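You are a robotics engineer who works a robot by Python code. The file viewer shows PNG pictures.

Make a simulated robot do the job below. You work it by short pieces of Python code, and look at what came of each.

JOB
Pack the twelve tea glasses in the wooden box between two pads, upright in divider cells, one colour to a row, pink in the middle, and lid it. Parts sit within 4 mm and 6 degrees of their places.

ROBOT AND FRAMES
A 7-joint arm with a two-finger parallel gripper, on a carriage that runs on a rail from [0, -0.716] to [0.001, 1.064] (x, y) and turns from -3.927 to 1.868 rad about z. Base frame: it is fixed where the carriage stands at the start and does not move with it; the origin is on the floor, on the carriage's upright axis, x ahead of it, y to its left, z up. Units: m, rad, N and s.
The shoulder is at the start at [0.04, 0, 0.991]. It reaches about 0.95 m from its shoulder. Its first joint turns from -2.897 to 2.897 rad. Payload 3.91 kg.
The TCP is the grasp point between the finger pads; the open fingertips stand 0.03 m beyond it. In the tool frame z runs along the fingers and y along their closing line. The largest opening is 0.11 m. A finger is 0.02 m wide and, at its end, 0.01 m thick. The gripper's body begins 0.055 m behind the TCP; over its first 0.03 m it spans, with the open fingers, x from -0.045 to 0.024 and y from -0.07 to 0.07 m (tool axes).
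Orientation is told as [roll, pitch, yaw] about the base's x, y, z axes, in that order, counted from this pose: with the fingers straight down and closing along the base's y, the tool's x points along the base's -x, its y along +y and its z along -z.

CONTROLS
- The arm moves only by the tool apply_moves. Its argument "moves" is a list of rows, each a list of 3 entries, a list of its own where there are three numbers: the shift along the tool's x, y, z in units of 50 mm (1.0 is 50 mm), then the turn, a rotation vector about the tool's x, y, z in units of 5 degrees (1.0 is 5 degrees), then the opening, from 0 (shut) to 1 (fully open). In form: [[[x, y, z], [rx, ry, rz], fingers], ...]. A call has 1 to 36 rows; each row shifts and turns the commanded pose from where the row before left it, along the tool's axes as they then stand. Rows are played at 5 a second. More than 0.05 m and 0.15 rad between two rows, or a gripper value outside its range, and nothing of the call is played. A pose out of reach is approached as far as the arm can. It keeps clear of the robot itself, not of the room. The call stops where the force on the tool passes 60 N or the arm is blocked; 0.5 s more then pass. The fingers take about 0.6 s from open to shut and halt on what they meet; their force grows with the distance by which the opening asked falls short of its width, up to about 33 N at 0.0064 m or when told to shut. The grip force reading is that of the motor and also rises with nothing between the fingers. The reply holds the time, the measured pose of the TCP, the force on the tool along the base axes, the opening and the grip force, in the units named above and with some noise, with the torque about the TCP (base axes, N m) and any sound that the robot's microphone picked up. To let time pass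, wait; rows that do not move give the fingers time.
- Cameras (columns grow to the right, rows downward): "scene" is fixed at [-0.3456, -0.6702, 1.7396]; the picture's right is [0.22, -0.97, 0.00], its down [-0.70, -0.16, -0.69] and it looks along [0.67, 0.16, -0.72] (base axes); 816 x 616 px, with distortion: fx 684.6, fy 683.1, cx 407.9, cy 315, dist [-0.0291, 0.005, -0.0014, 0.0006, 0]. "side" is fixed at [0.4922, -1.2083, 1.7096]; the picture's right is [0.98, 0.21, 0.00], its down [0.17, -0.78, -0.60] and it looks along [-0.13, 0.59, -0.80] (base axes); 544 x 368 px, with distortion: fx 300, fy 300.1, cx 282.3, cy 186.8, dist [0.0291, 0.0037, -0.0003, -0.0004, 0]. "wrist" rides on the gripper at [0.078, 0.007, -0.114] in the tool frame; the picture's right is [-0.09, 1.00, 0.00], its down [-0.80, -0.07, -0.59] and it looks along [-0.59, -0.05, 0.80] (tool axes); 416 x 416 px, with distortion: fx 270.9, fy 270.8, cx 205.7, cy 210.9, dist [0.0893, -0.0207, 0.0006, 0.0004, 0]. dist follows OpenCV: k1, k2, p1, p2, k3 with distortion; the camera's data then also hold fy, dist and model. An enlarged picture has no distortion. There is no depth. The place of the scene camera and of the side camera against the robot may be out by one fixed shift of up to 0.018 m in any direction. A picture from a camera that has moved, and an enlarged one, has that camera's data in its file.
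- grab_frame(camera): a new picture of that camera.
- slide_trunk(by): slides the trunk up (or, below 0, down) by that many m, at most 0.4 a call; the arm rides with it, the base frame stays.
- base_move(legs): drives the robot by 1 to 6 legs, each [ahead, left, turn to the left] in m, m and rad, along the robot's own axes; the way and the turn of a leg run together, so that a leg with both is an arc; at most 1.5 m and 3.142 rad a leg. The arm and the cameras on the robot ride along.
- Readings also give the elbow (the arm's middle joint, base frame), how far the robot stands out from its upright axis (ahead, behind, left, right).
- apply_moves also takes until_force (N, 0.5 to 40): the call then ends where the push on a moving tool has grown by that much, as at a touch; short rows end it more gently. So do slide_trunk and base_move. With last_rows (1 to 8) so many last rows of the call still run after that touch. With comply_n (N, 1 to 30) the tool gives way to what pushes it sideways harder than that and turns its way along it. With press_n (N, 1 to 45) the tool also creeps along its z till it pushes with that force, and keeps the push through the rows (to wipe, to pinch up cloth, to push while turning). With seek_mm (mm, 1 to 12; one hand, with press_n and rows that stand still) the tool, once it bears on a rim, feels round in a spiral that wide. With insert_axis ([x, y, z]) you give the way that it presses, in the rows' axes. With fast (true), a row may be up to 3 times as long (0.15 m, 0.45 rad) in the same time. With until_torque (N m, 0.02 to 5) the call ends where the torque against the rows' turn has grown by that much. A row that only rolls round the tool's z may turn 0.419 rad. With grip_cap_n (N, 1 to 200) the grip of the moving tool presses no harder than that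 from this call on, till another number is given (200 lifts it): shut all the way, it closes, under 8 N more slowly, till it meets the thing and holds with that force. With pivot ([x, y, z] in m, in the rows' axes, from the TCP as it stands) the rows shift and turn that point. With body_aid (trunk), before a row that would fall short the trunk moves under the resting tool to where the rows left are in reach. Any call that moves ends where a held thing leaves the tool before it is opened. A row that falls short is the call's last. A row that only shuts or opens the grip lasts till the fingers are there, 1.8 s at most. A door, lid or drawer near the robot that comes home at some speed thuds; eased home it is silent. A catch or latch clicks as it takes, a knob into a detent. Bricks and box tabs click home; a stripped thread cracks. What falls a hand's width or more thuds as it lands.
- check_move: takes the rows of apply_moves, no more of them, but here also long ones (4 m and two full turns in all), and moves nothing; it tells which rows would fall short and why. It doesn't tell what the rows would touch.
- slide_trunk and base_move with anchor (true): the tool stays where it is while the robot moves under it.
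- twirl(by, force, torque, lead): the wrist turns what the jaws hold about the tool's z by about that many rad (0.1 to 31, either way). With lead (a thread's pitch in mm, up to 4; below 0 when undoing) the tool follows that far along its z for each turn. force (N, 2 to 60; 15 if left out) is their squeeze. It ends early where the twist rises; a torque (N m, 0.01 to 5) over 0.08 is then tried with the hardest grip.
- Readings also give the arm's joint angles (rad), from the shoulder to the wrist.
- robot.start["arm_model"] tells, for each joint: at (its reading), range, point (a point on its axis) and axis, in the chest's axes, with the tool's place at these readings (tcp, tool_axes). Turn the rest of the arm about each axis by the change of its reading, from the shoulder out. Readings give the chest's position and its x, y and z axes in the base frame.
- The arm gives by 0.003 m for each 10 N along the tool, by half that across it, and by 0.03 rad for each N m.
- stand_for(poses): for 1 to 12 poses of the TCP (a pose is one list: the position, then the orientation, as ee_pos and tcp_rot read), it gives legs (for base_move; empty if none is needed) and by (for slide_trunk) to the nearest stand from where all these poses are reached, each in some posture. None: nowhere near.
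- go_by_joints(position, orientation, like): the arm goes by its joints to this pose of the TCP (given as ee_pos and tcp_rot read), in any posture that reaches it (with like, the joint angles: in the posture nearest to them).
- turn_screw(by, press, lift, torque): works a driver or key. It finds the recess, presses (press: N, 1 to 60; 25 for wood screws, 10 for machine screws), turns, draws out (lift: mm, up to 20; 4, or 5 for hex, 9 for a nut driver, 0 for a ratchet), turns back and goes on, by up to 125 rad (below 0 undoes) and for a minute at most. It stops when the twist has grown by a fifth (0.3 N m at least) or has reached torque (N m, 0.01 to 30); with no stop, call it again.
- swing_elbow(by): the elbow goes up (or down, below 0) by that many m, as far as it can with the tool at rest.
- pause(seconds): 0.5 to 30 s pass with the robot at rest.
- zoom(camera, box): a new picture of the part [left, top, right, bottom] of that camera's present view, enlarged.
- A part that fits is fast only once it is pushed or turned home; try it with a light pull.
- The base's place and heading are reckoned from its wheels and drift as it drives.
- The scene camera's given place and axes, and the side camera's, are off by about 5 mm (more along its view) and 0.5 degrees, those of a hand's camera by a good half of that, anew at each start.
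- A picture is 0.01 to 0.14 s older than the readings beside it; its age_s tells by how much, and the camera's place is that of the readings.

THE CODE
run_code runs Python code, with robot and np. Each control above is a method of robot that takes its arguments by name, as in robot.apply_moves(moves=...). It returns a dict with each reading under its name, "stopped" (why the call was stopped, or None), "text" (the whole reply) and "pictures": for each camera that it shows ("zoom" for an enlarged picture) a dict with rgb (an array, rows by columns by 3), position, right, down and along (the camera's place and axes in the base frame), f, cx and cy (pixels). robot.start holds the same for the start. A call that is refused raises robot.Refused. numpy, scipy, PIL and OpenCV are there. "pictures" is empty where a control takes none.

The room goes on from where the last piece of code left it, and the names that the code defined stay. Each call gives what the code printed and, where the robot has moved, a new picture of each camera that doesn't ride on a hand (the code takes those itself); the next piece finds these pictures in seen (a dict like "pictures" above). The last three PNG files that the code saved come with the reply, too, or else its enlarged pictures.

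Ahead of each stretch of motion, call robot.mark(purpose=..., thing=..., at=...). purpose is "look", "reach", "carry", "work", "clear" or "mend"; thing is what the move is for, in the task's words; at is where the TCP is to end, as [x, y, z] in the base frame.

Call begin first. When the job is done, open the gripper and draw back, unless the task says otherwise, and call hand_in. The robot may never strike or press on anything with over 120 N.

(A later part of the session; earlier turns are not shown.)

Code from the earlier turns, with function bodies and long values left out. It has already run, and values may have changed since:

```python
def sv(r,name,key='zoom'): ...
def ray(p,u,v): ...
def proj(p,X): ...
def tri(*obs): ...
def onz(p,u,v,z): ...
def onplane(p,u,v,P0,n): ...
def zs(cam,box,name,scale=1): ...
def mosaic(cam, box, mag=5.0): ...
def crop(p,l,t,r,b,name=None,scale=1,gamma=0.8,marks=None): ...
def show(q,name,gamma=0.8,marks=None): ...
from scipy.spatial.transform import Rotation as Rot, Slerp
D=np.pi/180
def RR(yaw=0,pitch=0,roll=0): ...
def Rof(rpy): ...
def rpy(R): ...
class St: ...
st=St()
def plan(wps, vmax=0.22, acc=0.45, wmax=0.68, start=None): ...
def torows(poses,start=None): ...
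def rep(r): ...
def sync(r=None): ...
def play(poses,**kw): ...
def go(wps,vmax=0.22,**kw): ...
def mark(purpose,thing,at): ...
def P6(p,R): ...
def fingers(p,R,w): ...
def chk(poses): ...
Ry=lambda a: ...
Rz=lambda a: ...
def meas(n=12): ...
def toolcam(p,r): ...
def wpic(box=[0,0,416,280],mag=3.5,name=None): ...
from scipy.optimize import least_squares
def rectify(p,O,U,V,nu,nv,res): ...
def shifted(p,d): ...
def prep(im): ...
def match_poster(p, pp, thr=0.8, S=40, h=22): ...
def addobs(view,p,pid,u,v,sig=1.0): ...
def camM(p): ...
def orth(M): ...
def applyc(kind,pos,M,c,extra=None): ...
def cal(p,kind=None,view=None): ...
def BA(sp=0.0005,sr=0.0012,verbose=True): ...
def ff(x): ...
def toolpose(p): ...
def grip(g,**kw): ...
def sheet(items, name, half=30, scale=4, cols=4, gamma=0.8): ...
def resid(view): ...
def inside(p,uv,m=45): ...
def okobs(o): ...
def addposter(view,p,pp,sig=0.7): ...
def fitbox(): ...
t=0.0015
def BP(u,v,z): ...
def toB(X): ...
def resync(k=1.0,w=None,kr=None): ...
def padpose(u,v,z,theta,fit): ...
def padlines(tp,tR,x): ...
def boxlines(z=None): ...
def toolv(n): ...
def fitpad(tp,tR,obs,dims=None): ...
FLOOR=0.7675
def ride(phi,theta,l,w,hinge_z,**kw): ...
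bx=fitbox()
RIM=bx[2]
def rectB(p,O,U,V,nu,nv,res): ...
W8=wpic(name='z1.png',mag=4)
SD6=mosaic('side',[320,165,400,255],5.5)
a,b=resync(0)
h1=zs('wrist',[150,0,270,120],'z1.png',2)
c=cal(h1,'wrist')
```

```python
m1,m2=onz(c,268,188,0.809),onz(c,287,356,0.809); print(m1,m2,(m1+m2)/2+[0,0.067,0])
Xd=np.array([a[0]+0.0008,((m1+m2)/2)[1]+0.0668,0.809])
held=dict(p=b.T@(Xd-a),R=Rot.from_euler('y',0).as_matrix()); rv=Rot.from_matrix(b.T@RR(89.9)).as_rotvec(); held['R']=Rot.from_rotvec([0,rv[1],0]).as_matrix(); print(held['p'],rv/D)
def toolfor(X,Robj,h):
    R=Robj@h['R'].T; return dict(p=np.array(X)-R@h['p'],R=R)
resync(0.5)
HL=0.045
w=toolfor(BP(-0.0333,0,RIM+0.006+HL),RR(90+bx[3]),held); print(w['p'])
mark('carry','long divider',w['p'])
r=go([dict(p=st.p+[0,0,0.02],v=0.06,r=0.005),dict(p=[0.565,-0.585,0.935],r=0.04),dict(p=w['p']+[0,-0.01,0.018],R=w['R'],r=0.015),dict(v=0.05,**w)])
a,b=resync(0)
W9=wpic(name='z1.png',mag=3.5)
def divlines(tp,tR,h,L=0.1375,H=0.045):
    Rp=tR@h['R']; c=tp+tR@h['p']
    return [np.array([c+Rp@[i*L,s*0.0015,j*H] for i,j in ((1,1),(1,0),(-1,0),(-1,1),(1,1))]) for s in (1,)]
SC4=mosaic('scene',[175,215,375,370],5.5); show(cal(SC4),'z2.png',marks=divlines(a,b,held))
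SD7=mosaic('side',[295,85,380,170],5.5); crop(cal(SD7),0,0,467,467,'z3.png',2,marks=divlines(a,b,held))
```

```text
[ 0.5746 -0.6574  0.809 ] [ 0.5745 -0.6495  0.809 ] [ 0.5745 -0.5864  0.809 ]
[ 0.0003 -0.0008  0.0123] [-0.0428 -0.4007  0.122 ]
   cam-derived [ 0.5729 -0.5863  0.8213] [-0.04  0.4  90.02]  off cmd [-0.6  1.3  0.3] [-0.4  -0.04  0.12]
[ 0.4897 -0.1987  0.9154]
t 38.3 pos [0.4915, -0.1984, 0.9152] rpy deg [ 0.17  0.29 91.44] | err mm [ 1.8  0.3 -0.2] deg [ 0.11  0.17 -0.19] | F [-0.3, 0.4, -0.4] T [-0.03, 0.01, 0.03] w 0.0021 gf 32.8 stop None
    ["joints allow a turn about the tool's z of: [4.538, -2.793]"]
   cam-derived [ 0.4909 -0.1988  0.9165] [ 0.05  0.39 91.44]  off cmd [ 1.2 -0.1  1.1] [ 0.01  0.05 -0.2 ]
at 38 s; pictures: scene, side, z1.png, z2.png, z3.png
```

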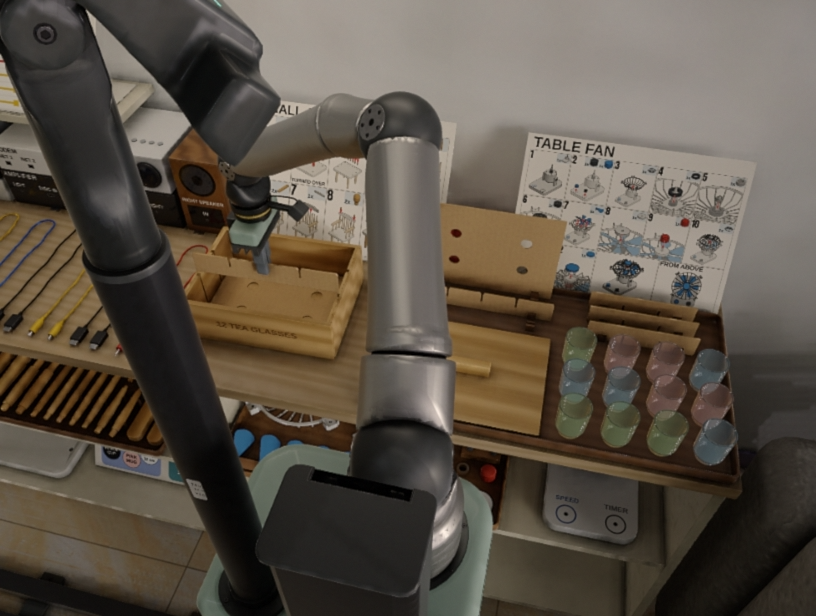

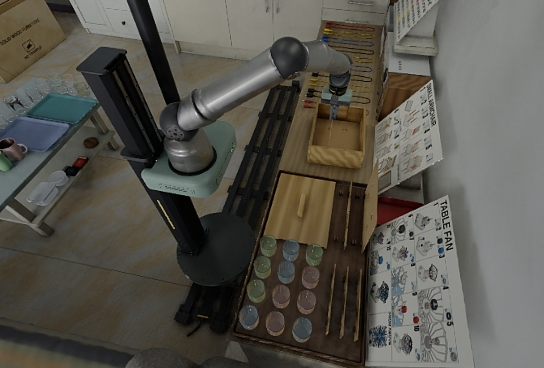

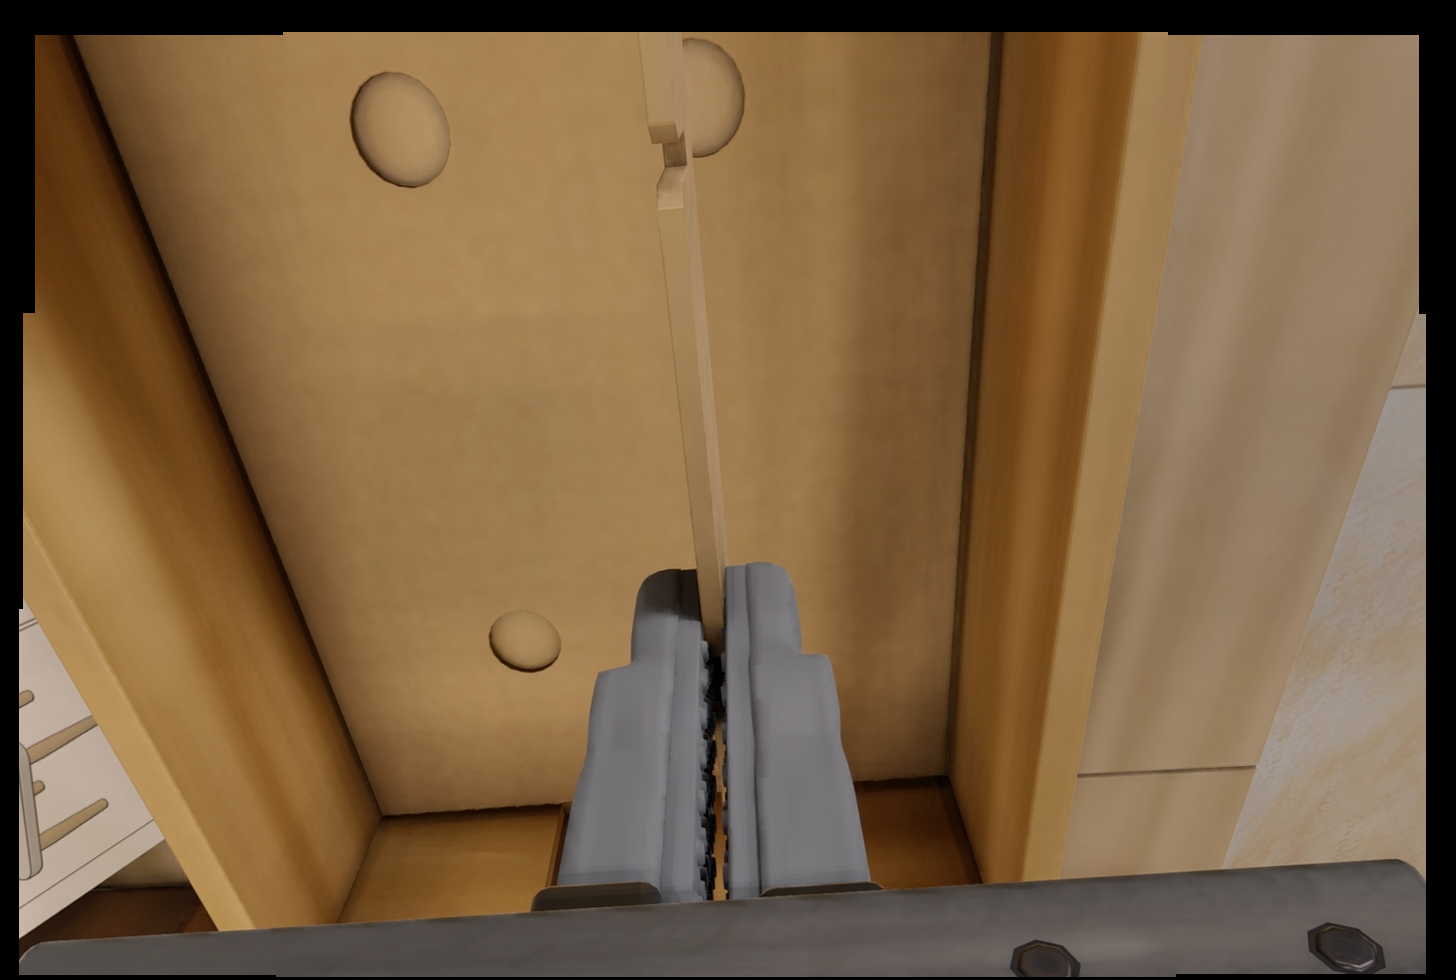

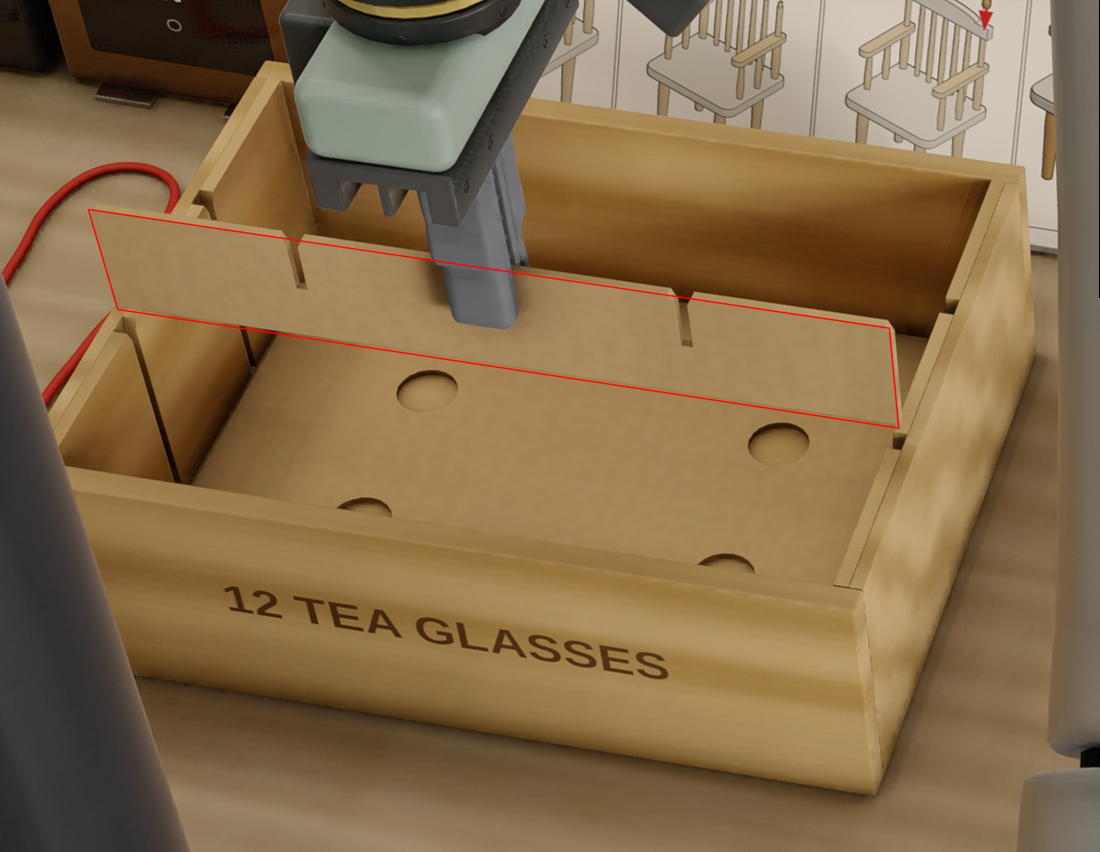

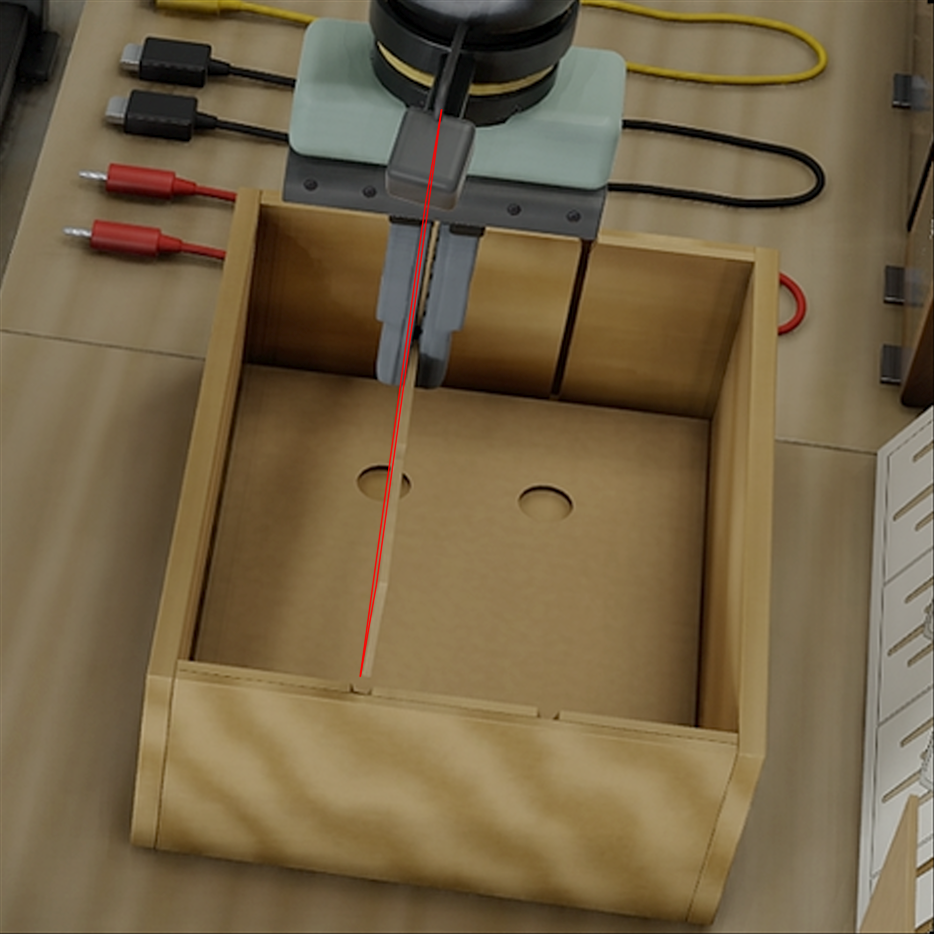

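```python
SD7c=crop(SD7,0,0,467,467,None,2)
sheet([(SC4,90,209),(SC4,120,308),(SC4,892,326),(SC4,900,424),(SC4,301,288),(SC4,686,346),(SD7c,383,584),(SD7c,366,676),(SD7c,402,450),(SD7c,412,365)],'z1.png',half=25,scale=5,cols=5)
```

```text
at 38 s; pictures: z1.png
```

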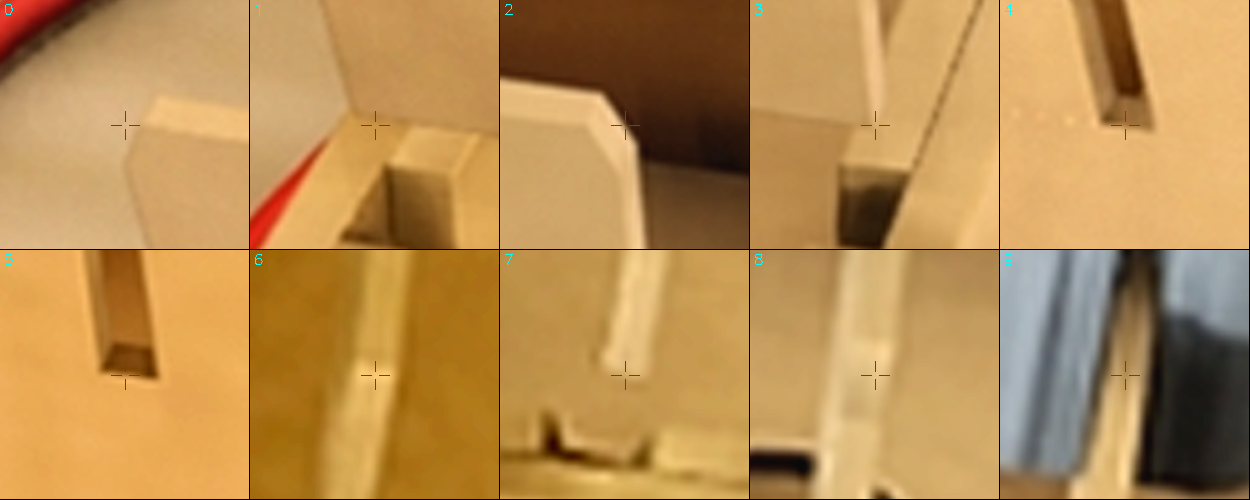

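```python
def fitobj(obs,X0,Robj,extra0=(),prior=None):
    def f(x):
        R=Rot.from_rotvec(x[3:6]).as_matrix()@Robj; e=[]
        for p,uv,fn,sg in obs:
            e+=list((proj(p,x[:3]+R@np.array(fn(x[6:]),float))[0]-uv)/np.array(sg))
        if prior: e+=list(prior(x))
        return e
    s=least_squares(f,list(X0)+[0,0,0]+list(extra0),x_scale=0.001); sd=np.sqrt(np.diag(np.linalg.pinv(s.jac.T@s.jac)))
    print('box coords',np.round(toB(s.x[:3])*1e3,1),'rot',np.round(s.x[3:6]/D,2),'extra',np.round(s.x[6:]*1e3,1),'sd',np.round(sd[:3]*1e3,2),np.round(sd[3:6]/D,2),'res',np.round(s.fun,1)); return s.x
sc=cal(SC4); sd=cal(SD7c)
# object origin: middle of the bottom edge; axes as the tool's at yaw 90 (x to -v, y to -u, z down)
x=fitobj([(sc,(116.5,306),lambda e:(-e[0],t,0),0.7),(sc,(899,424),lambda e:(e[0],t,0),0.7),(sc,(301.5,288.3),lambda e:(-.067,t,-e[1]),0.5),(sc,(686.6,346.1),lambda e:(.067,t,-e[1]),0.5),
 (sd,(366.5,676),lambda e:(e[0],0,0),(0.7,1.5)),(sd,(383,584),lambda e:(e[0]-0.002,0,-0.045),(0.7,4)),(sd,(402,450),lambda e:(.067,0,-0.045),(0.7,4)),(sd,(412,365),lambda e:(.015,0,-0.045),(0.7,40))],
 BP(-0.0333,0,RIM+0.006),RR(90+bx[3]),(0.1375,0.0225),lambda x:[x[4]/0.004])
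print('predicted',toB(a+b@held['p']+b@held['R']@[0,0,0.045]))
```

```text
box coords [-31.6  -0.  860.1] rot [ 0.07 -0.02 -0.09] extra [137.7  21.6] sd [0.25 0.16 0.33] [0.12 0.19 0.11] res [-0.1 -0.   0.1  0.4 -0.3  0.2  0.4 -0.2  0.2 -0.2  0.5 -1.1 -1.8 -0.3  1.5 -0.2 -0.1]
predicted [-0.0322 -0.0001  0.8592]
at 38 s; pictures: none, as the robot has not moved
```

```python
cur=toB(x[:3]); d=Rz(bx[3])@np.array([-0.0333-cur[0],0.00025-cur[1],0])
pA=st.p+d; zoff=st.p[2]-cur[2]   # commanded z minus divider's foot
Rn=Rot.from_rotvec([-x[3]*0.7,0,-x[5]]).as_matrix()@st.R
mark('carry','long divider',[pA[0],pA[1],FLOOR+0.003+zoff])
r=go([dict(p=pA+[0,0,-0.004],R=Rn,r=0.002,v=0.02),dict(p=[pA[0],pA[1],RIM-0.006+zoff],v=0.02)],until_force=2.5)
a,b=resync(0)
k1=zs('scene',[180,245,230,290],'z1.png'); k2=zs('scene',[315,265,365,310],'z2.png')
```

```text
t 39.5 pos [0.4893, -0.1978, 0.9019] rpy deg [ 0.17  0.29 91.5 ] | err mm [1.3 0.6 0.5] deg [ 0.16  0.17 -0.23] | F [0.2, -0.5, 0.2] T [-0.01, -0.02, 0.06] w 0.0021 gf 33.2 stop None
    ["joints allow a turn about the tool's z of: [4.538, -2.793]"]
   cam-derived [ 0.4895 -0.1979  0.902 ] [-0.01  0.33 91.54]  off cmd [1.5 0.6 0.6] [ 0.12 -0.01 -0.19]
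at 40 s; pictures: scene, side, z1.png, z2.png
```

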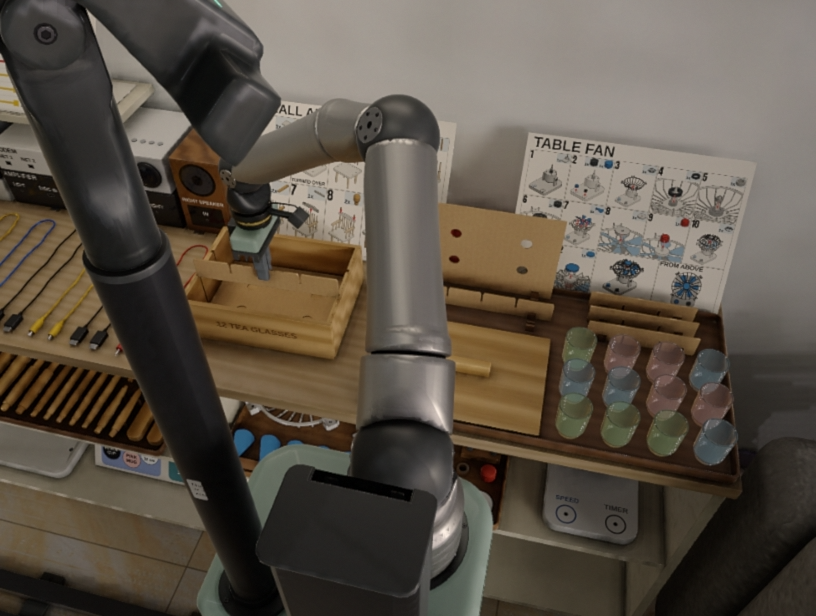

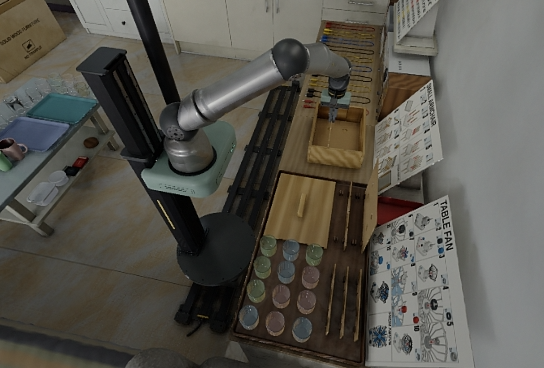

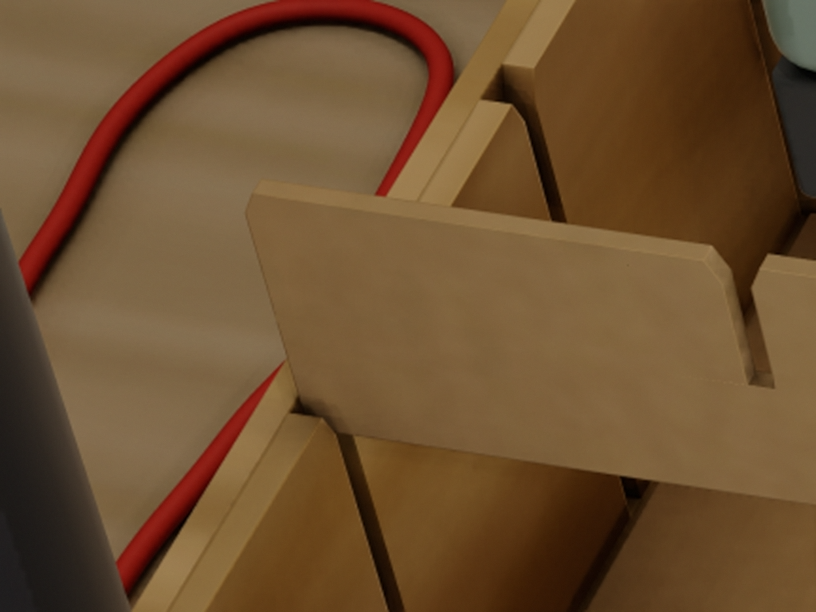

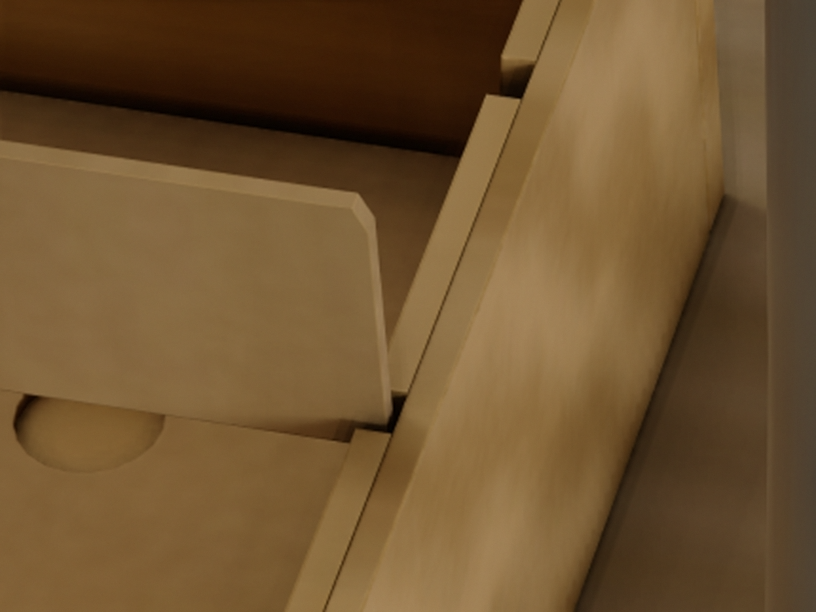

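```python
PADZ=FLOOR+0.003
r=go([dict(p=[pA[0]-0.0002,pA[1]-0.0005,PADZ-0.002+zoff],v=0.025)],until_force=4)
a,b=resync(0); print('foot z by camera pose',a[2]-(0.9165-0.8601))
SC5=mosaic('scene',[175,215,375,370],4); show(cal(SC5),'z2.png',marks=[np.array([BP(-0.0348,-0.1337,PADZ+0.045),BP(-0.0348,0.1337,PADZ+0.045)])]+boxlines())
```

```text
t 43.5 pos [0.4914, -0.1978, 0.8256] rpy deg [ 0.17  0.29 91.44] | err mm [3.6 1.1 1.8] deg [ 0.16  0.17 -0.28] | F [0.3, 0.5, 0.5] T [-0.04, 0.0, 0.02] w 0.0021 gf 33.8 stop stopped in row 16: the force on the tool changed by as much as was asked; the commanded pose now lies on the row's line, as far along as the tool got
    ["joints allow a turn about the tool's z of: [4.538, -2.793]", "stopped in row 16: the force on the tool changed by as much as was asked; the commanded pose now lies on the row's line, as far along as the tool got"]
   cam-derived [ 0.4895 -0.1977  0.8261] [ 0.13  0.34 91.41]  off cmd [-1.9  0.1  0.5] [-0.05 -0.04 -0.03]
foot z by camera pose 0.7697242848567878
at 43 s; pictures: scene, side, z2.png
```

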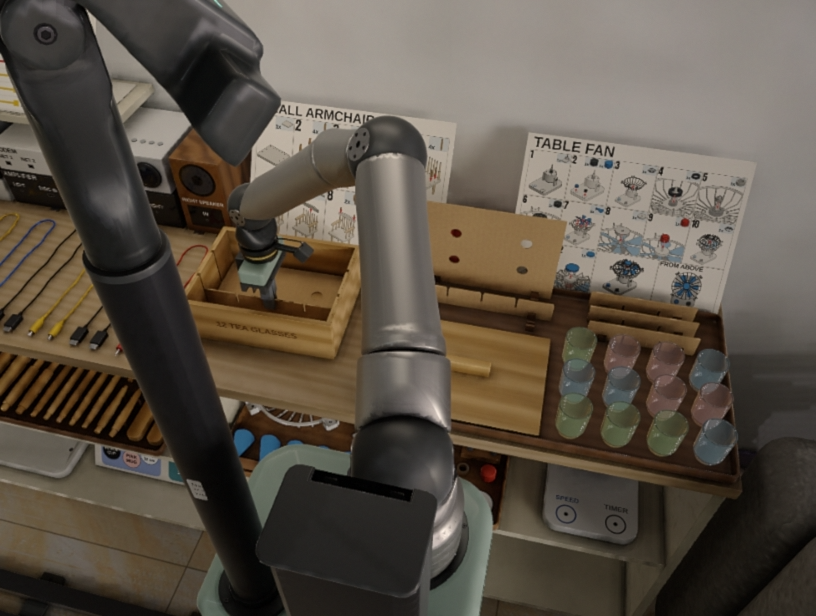

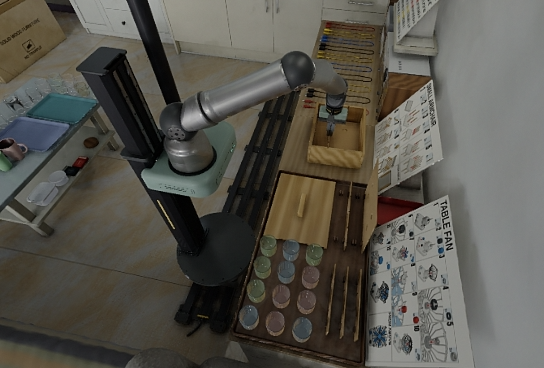

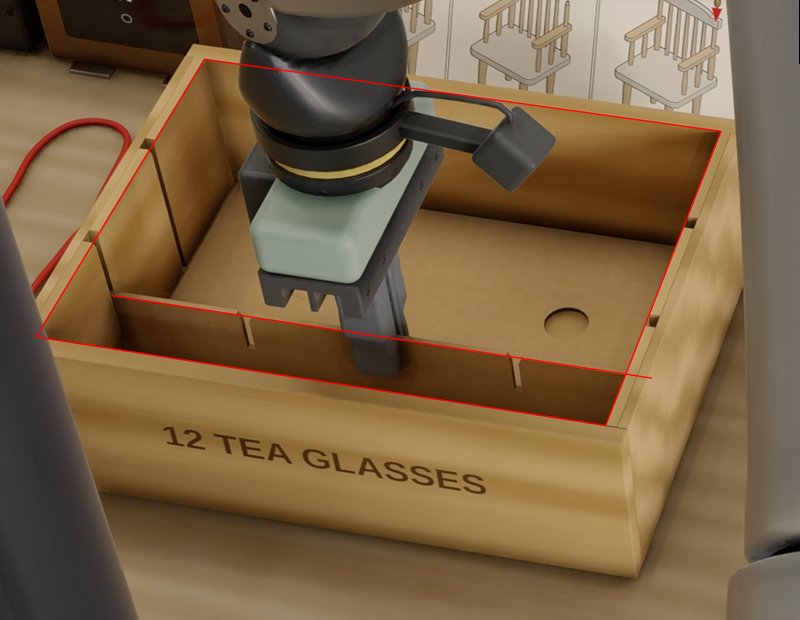

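```python
def play(poses,**kw):
    for i in range(0,len(poses),36):
        ch=poses[i:i+36]; p0=st.p.copy(); r=robot.apply_moves(moves=torows(ch),**kw)
        if r['stopped']:
            import re
            m=re.search(r'row (\d+)',r['stopped']); k=int(m.group(1))-1 if m else len(ch)-1
            A=p0 if k==0 else ch[k-1][0]; Bq=ch[k][0]; e=np.array(r['ee_pos'])
            dd=Bq-A; f=(e-A)@dd/max(dd@dd,1e-12)
            st.p=A+f*dd; st.R=ch[k][1]; st.g=ch[k][2]; rep(r); break
        st.p,st.R,st.g=ch[-1]; rep(r)
    return r
st.p=np.array([pA[0]-0.0002,pA[1]-0.0005,0.8258]); st.R=Rn
resync(0.7)
mark('clear','long divider',st.p+[0,0,0.09])
r=grip(0.016)
RL=Ry(-2)@RR(89.9)
mark('reach','long divider',[0.6005,-0.5872,0.858])
r=go([dict(p=st.p+[0,0,0.03],v=0.1,r=0.01),dict(p=st.p+[0.005,-0.02,0.10],r=0.05),dict(p=[0.575,-0.53,0.925],R=RL,r=0.06),dict(p=[0.6005,-0.5872,0.875],r=0.015,v=0.15),dict(p=[0.6008,-0.5872,0.858],v=0.06)])
a,b=resync(0)
h1=zs('wrist',[140,0,280,180],'z1.png',2)
SD6=mosaic('side',[320,165,400,255],5.5); q=crop(cal(SD6),0,0,440,495,'z2.png',2)
```

```text
cam-derived [ 0.4895 -0.1977  0.8261] [ 0.13  0.34 91.41]  off cmd [1.7 1.3 0.3] [ 0.11  0.13 -0.31]
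t 44.0 pos [0.4914, -0.1977, 0.8256] rpy deg [ 0.17  0.29 91.44] | err mm [ 2.4  0.4 -0.4] deg [ 0.08  0.08 -0.06] | F [-0.1, -0.8, 0.3] T [-0.01, 0.01, 0.01] w 0.0159 gf 0.0 stop None
    ['mean force: [0.06, -0.07, -0.18]', "joints allow a turn about the tool's z of: [4.538, -2.793]"]
t 47.9 pos [0.6021, -0.586, 0.8579] rpy deg [-2.18 -0.23 90.13] | err mm [ 1.3  1.2 -0.1] deg [ 0.23 -0.18  0.23] | F [0.3, -0.5, -0.3] T [0.01, 0.01, -0.02] w 0.0159 gf 0.1 stop None
    ["joints allow a turn about the tool's z of: [5.411, -2.094]"]
   cam-derived [ 0.6007 -0.5861  0.8582] [-2.14 -0.18 90.22]  off cmd [-0.1  1.1  0.2] [ 0.18 -0.14  0.32]
at 48 s; pictures: scene, side, z1.png, z2.png
```

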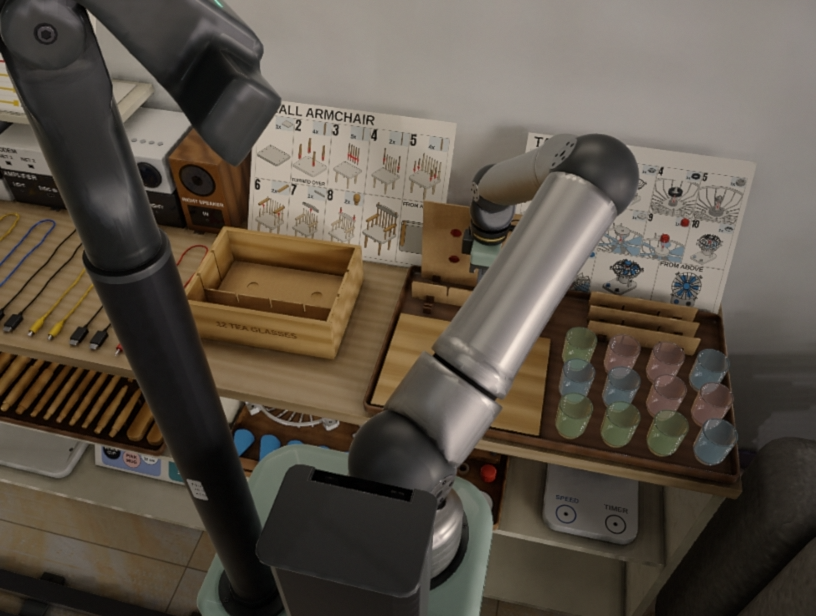

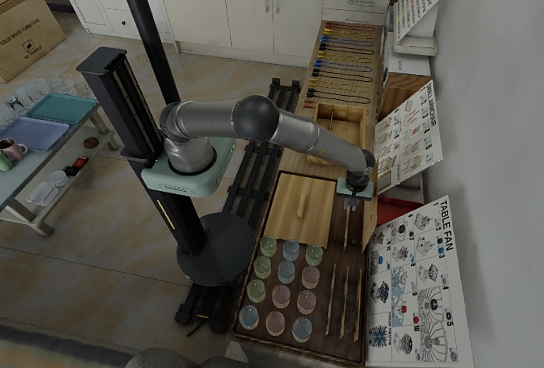

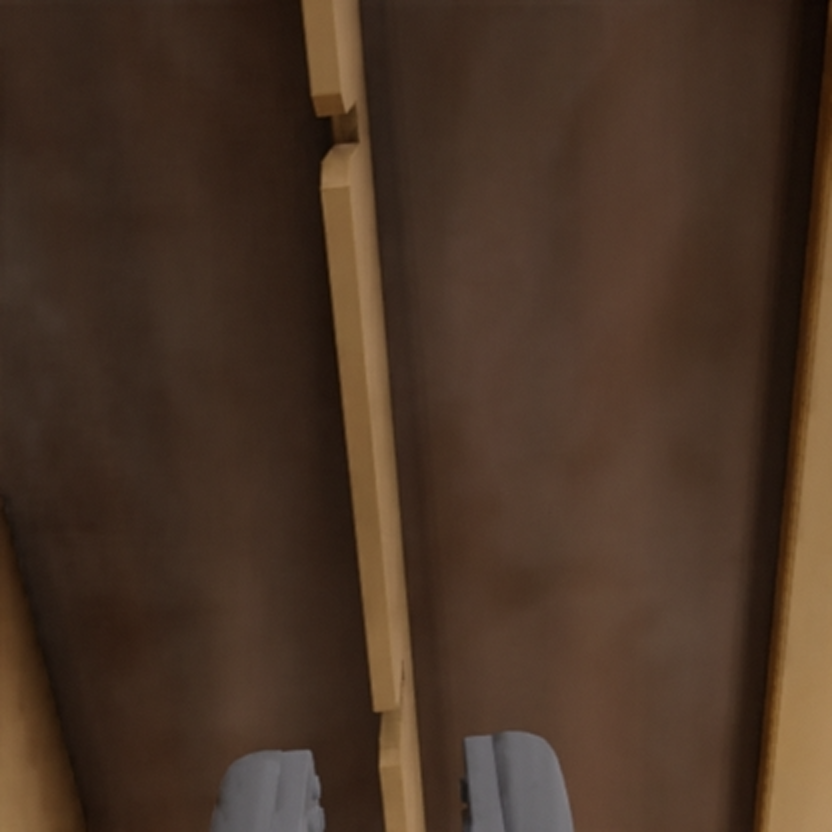

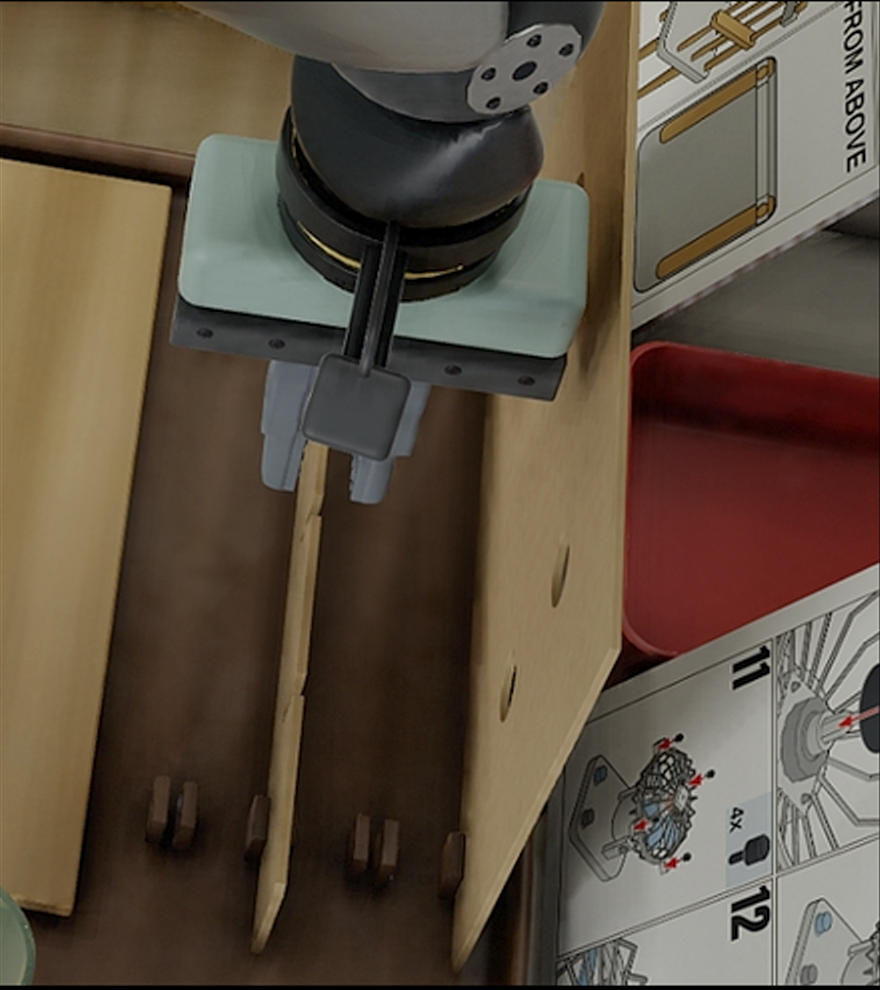

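```python
c=cal(h1,'wrist'); pts=[onz(c,*uv,0.809) for uv in ((325,95),(335,188),(383,711),(389,765))]; print(pts)
Xd=np.array([np.mean([p[0] for p in pts]),(pts[0][1]+pts[1][1])/4+0.0335+(pts[2][1]+pts[3][1])/4,0.809]); print(Xd)
resync(0.7)
tgt=np.array([Xd[0]-0.049*np.sin(2*D)-0.0008,Xd[1],0.821])
mark('reach','long divider',tgt)
r=go([dict(p=tgt,R=RL,v=0.06,g=0.013)])
r=grip(0)
a,b=resync(0.4)
h1=zs('wrist',[150,0,270,120],'z1.png',2)
```

```text
[array([ 0.605 , -0.6576,  0.809 ]), array([ 0.6049, -0.6496,  0.809 ]), array([ 0.6052, -0.5909,  0.809 ]), array([ 0.605, -0.583,  0.809])]
[ 0.605  -0.5868  0.809 ]
   cam-derived [ 0.6007 -0.5861  0.8582] [-2.14 -0.18 90.22]  off cmd [-0.1  1.1  0.2] [ 0.18 -0.14  0.32]
t 49.3 pos [0.6034, -0.5866, 0.8219] rpy deg [-2.18  0.17 89.61] | err mm [0.9 0.2 0.9] deg [-0.18 -0.18 -0.29] | F [-0.2, -0.2, -0.2] T [0.01, -0.03, -0.01] w 0.0129 gf 0.0 stop None
    ["joints allow a turn about the tool's z of: [5.411, -2.094]"]
t 49.9 pos [0.6029, -0.5863, 0.8219] rpy deg [-1.83  0.17 89.5 ] | err mm [0.4 0.5 0.9] deg [-0.17  0.17 -0.4 ] | F [-1.7, 0.8, -0.3] T [-0.01, 0.07, 0.04] w 0.0021 gf 33.1 stop None
    ['mean force: [-1.16, -0.08, 0.37]', "joints allow a turn about the tool's z of: [5.411, -2.094]"]
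   cam-derived [ 0.6025 -0.5877  0.8222] [-2.06  0.14 89.65]  off cmd [-0.1 -0.9  1.2] [-0.15 -0.06 -0.25]
at 50 s; pictures: scene, side, z1.png
```

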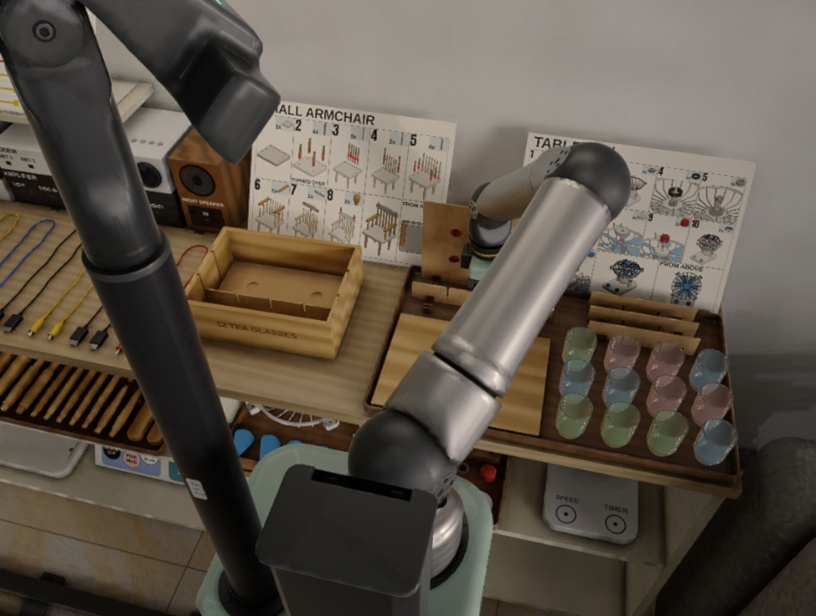

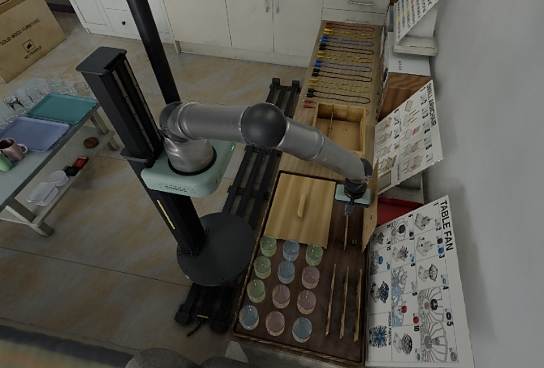

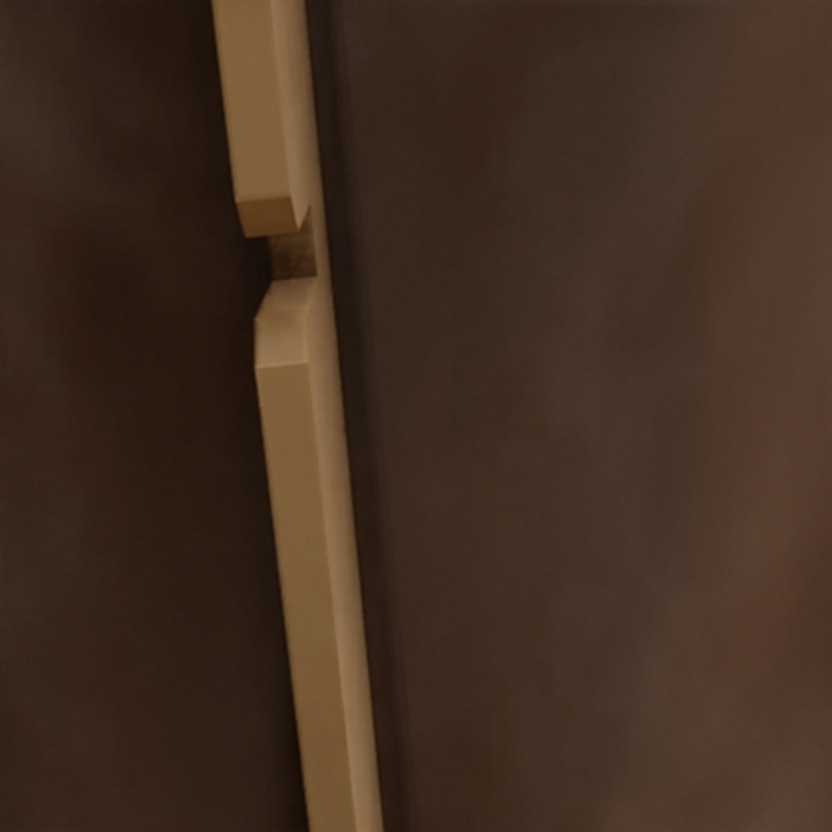

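```python
c=cal(h1,'wrist'); m1,m2=onz(c,263,198,0.809),onz(c,281,366,0.809)
Xd=np.array([a[0]+0.0012,((m1+m2)/2)[1]+0.0668,0.809])
rv=Rot.from_matrix(b.T@RR(89.9)).as_rotvec(); held=dict(p=b.T@(Xd-a),R=Rot.from_rotvec([0,rv[1],0]).as_matrix()); held['p'][1]=-0.0011; print(held['p'],rv/D)
w=toolfor(BP(0.0337,0.0002,RIM+0.005+HL),RR(90+bx[3]),held); print(w['p'])
mark('carry','long divider',w['p'])
r=go([dict(p=st.p+[-0.0007,0,0.022],v=0.06,r=0.005),dict(p=[0.575,-0.583,0.935],r=0.04),dict(p=w['p']+[0,-0.01,0.018],R=w['R'],r=0.015),dict(v=0.05,**w)])
a,b=resync(0)
SC4=mosaic('scene',[175,190,375,330],5.5); show(cal(SC4),'z2.png',marks=divlines(a,b,held))
SD7=mosaic('side',[295,85,380,170],5.5); SD7c=crop(SD7,0,0,467,467,None,2); show(cal(SD7c),'z3.png',marks=divlines(a,b,held))
Rp=b@held['R']; c0=a+b@held['p']+Rp@[0,0,0.045]
sc=cal(SC4); sd=cal(SD7c)
its=[(SC4,*proj(sc,c0+Rp@q)[0]) for q in ([-.1377,t,0],[.1377,t,0],[-.067,t,-.0216],[.067,t,-.0216])]+[(SD7c,*proj(sd,c0+Rp@q)[0]) for q in ([.1377,0,0],[.1357,0,-.045],[.067,0,-.045],[.015,0,-.045])]
print([np.round(i[1:],1) for i in its]); sheet(its,'z1.png',half=25,scale=5,cols=4)
```

```text
[-0.0003 -0.0011  0.0132] [-2.0624 -0.148  -0.243 ]
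[ 0.5564 -0.1971  0.9153]
t 53.8 pos [0.5585, -0.1986, 0.9141] rpy deg [ 0.06  0.06 91.62] | err mm [ 2.1 -1.5 -1.2] deg [ 0.09  0.06 -0.02] | F [-0.1, -0.5, -0.2] T [-0.03, 0.01, 0.0] w 0.0023 gf 33.2 stop None
    ["joints allow a turn about the tool's z of: [4.538, -2.618]"]
   cam-derived [ 0.5579 -0.1985  0.9146] [ 0.06 -0.02 91.52]  off cmd [ 1.5 -1.4 -0.7] [ 0.16  0.06 -0.11]
[array([198.6, 325.1]), array([954.9, 436.8]), array([378.6, 306.1]), array([750.9, 360.4]), array([551.7, 710.4]), array([574.3, 615.3]), array([585.3, 482.4]), array([593.1, 387.7])]
at 54 s; pictures: scene, side, z2.png, z3.png, z1.png
```

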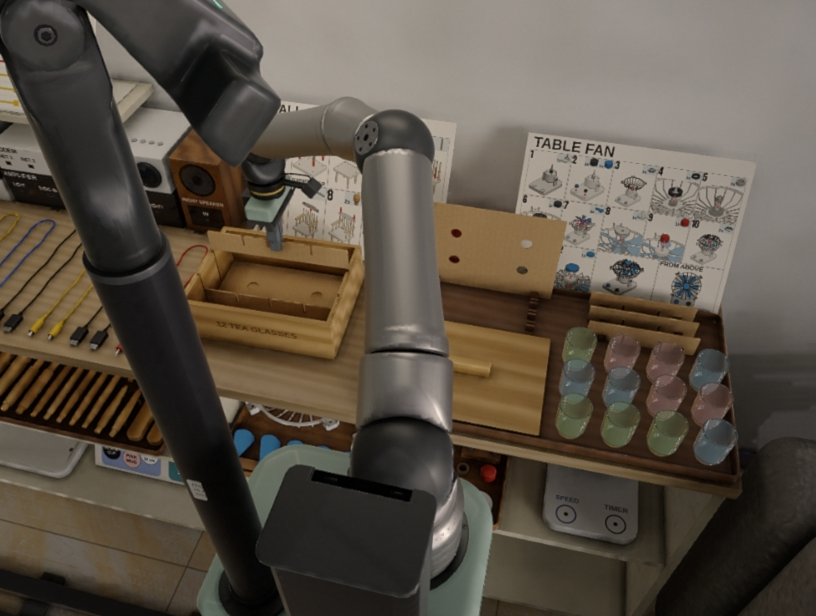

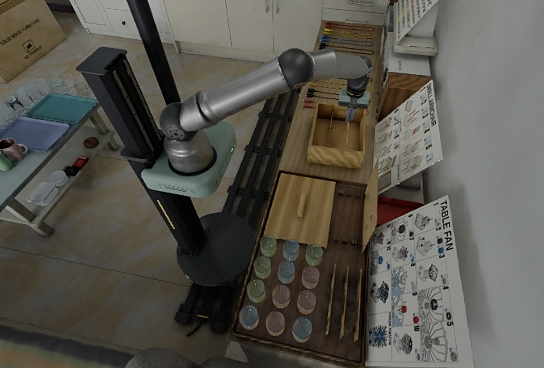

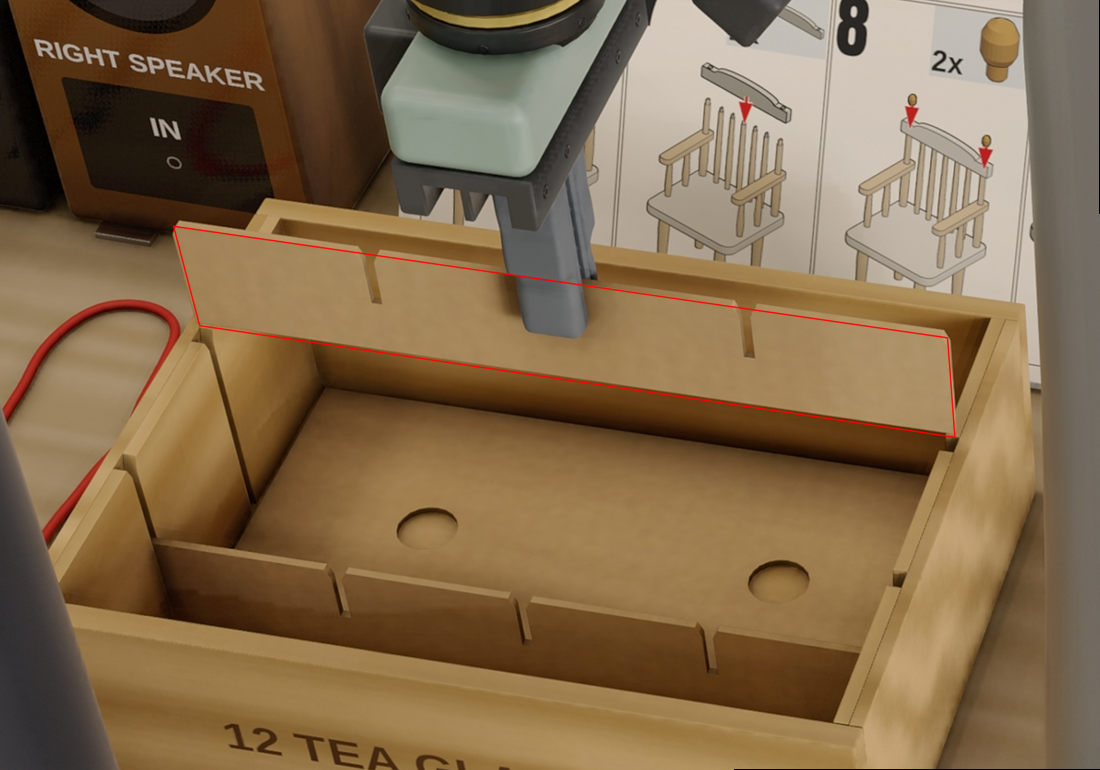

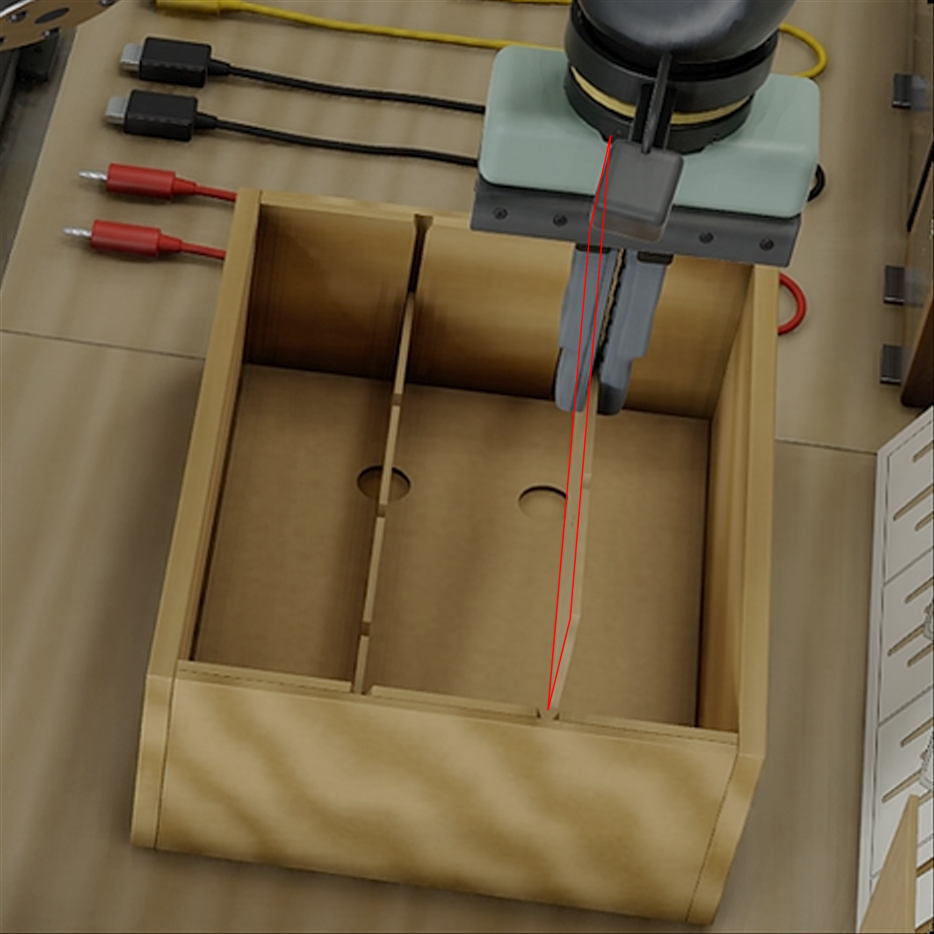

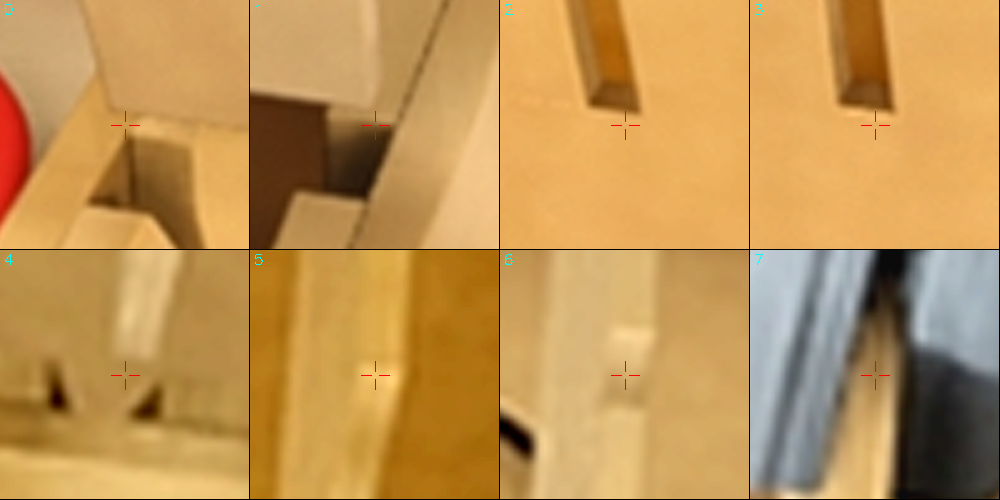

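```python
dl=np.array([(-15,-18),(-4,-17),(-10,-15),(-8,-16),(10,-13),(10,-5),(5,-7),(0,0)])/5
uv=[np.array(i[1:])+d for i,d in zip(its,dl)]
x=fitobj([(sc,uv[0],lambda e:(-e[0],t,0),0.7),(sc,uv[1],lambda e:(e[0],t,0),0.7),(sc,uv[2],lambda e:(-.067,t,-e[1]),0.5),(sc,uv[3],lambda e:(.067,t,-e[1]),0.5),
 (sd,uv[4],lambda e:(e[0],0,0),(0.7,1.5)),(sd,uv[5],lambda e:(e[0]-0.002,0,-0.045),(0.7,4)),(sd,uv[6],lambda e:(.067,0,-0.045),(0.7,4)),(sd,uv[7],lambda e:(.015,0,-0.045),(1,40))],
 BP(0.0337,0,RIM+0.006),RR(90+bx[3]),(0.1375,0.0225),lambda x:[x[4]/0.004])
cur=toB(x[:3]); d=Rz(bx[3])@np.array([0.0337-cur[0],0.0001-cur[1],0]); print(d)
pA=st.p+d; zoff=st.p[2]-cur[2]; camoff=a[2]-cur[2]
Rn=Rot.from_rotvec([-x[3]*0.5,0,-x[5]]).as_matrix()@st.R
mark('carry','long divider',[pA[0],pA[1],PADZ+zoff])
r=go([dict(p=pA+[0,0,-0.002],R=Rn,r=0.001,v=0.02),dict(p=[pA[0],pA[1],RIM-0.006+zoff],v=0.02)],until_force=2.5)
a,b=resync(0)
k1=zs('scene',[190,225,240,270],'z1.png'); k2=zs('scene',[325,245,375,290],'z2.png')
```

```text
box coords [ 35.2  -0.5 857.9] rot [ 0.33 -0.05  0.09] extra [137.8  21.5] sd [0.29 0.17 0.36] [0.13 0.19 0.13] res [-0.2  0.3 -0.1 -0.  -0.3 -0.2  0.6  0.2 -0.  -0.1 -0.4 -0.4  0.2 -0.5  0.7 -0.1 -0.2]
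[-0.0015  0.0006  0.    ]
t 54.9 pos [0.557, -0.1957, 0.9028] rpy deg [ 0.    0.46 91.5 ] | err mm [ 2.   0.8 -0.8] deg [-0.15 -0.01 -0.05] | F [0.9, -0.2, -0.2] T [0.0, -0.01, 0.01] w 0.0023 gf 33.2 stop None
    ["joints allow a turn about the tool's z of: [4.538, -2.618]"]
   cam-derived [ 0.556  -0.1965  0.9018] [ 0.02  0.48 91.47]  off cmd [ 1.1 -0.  -1.7] [-0.17  0.01 -0.08]
at 55 s; pictures: scene, side, z1.png, z2.png
```

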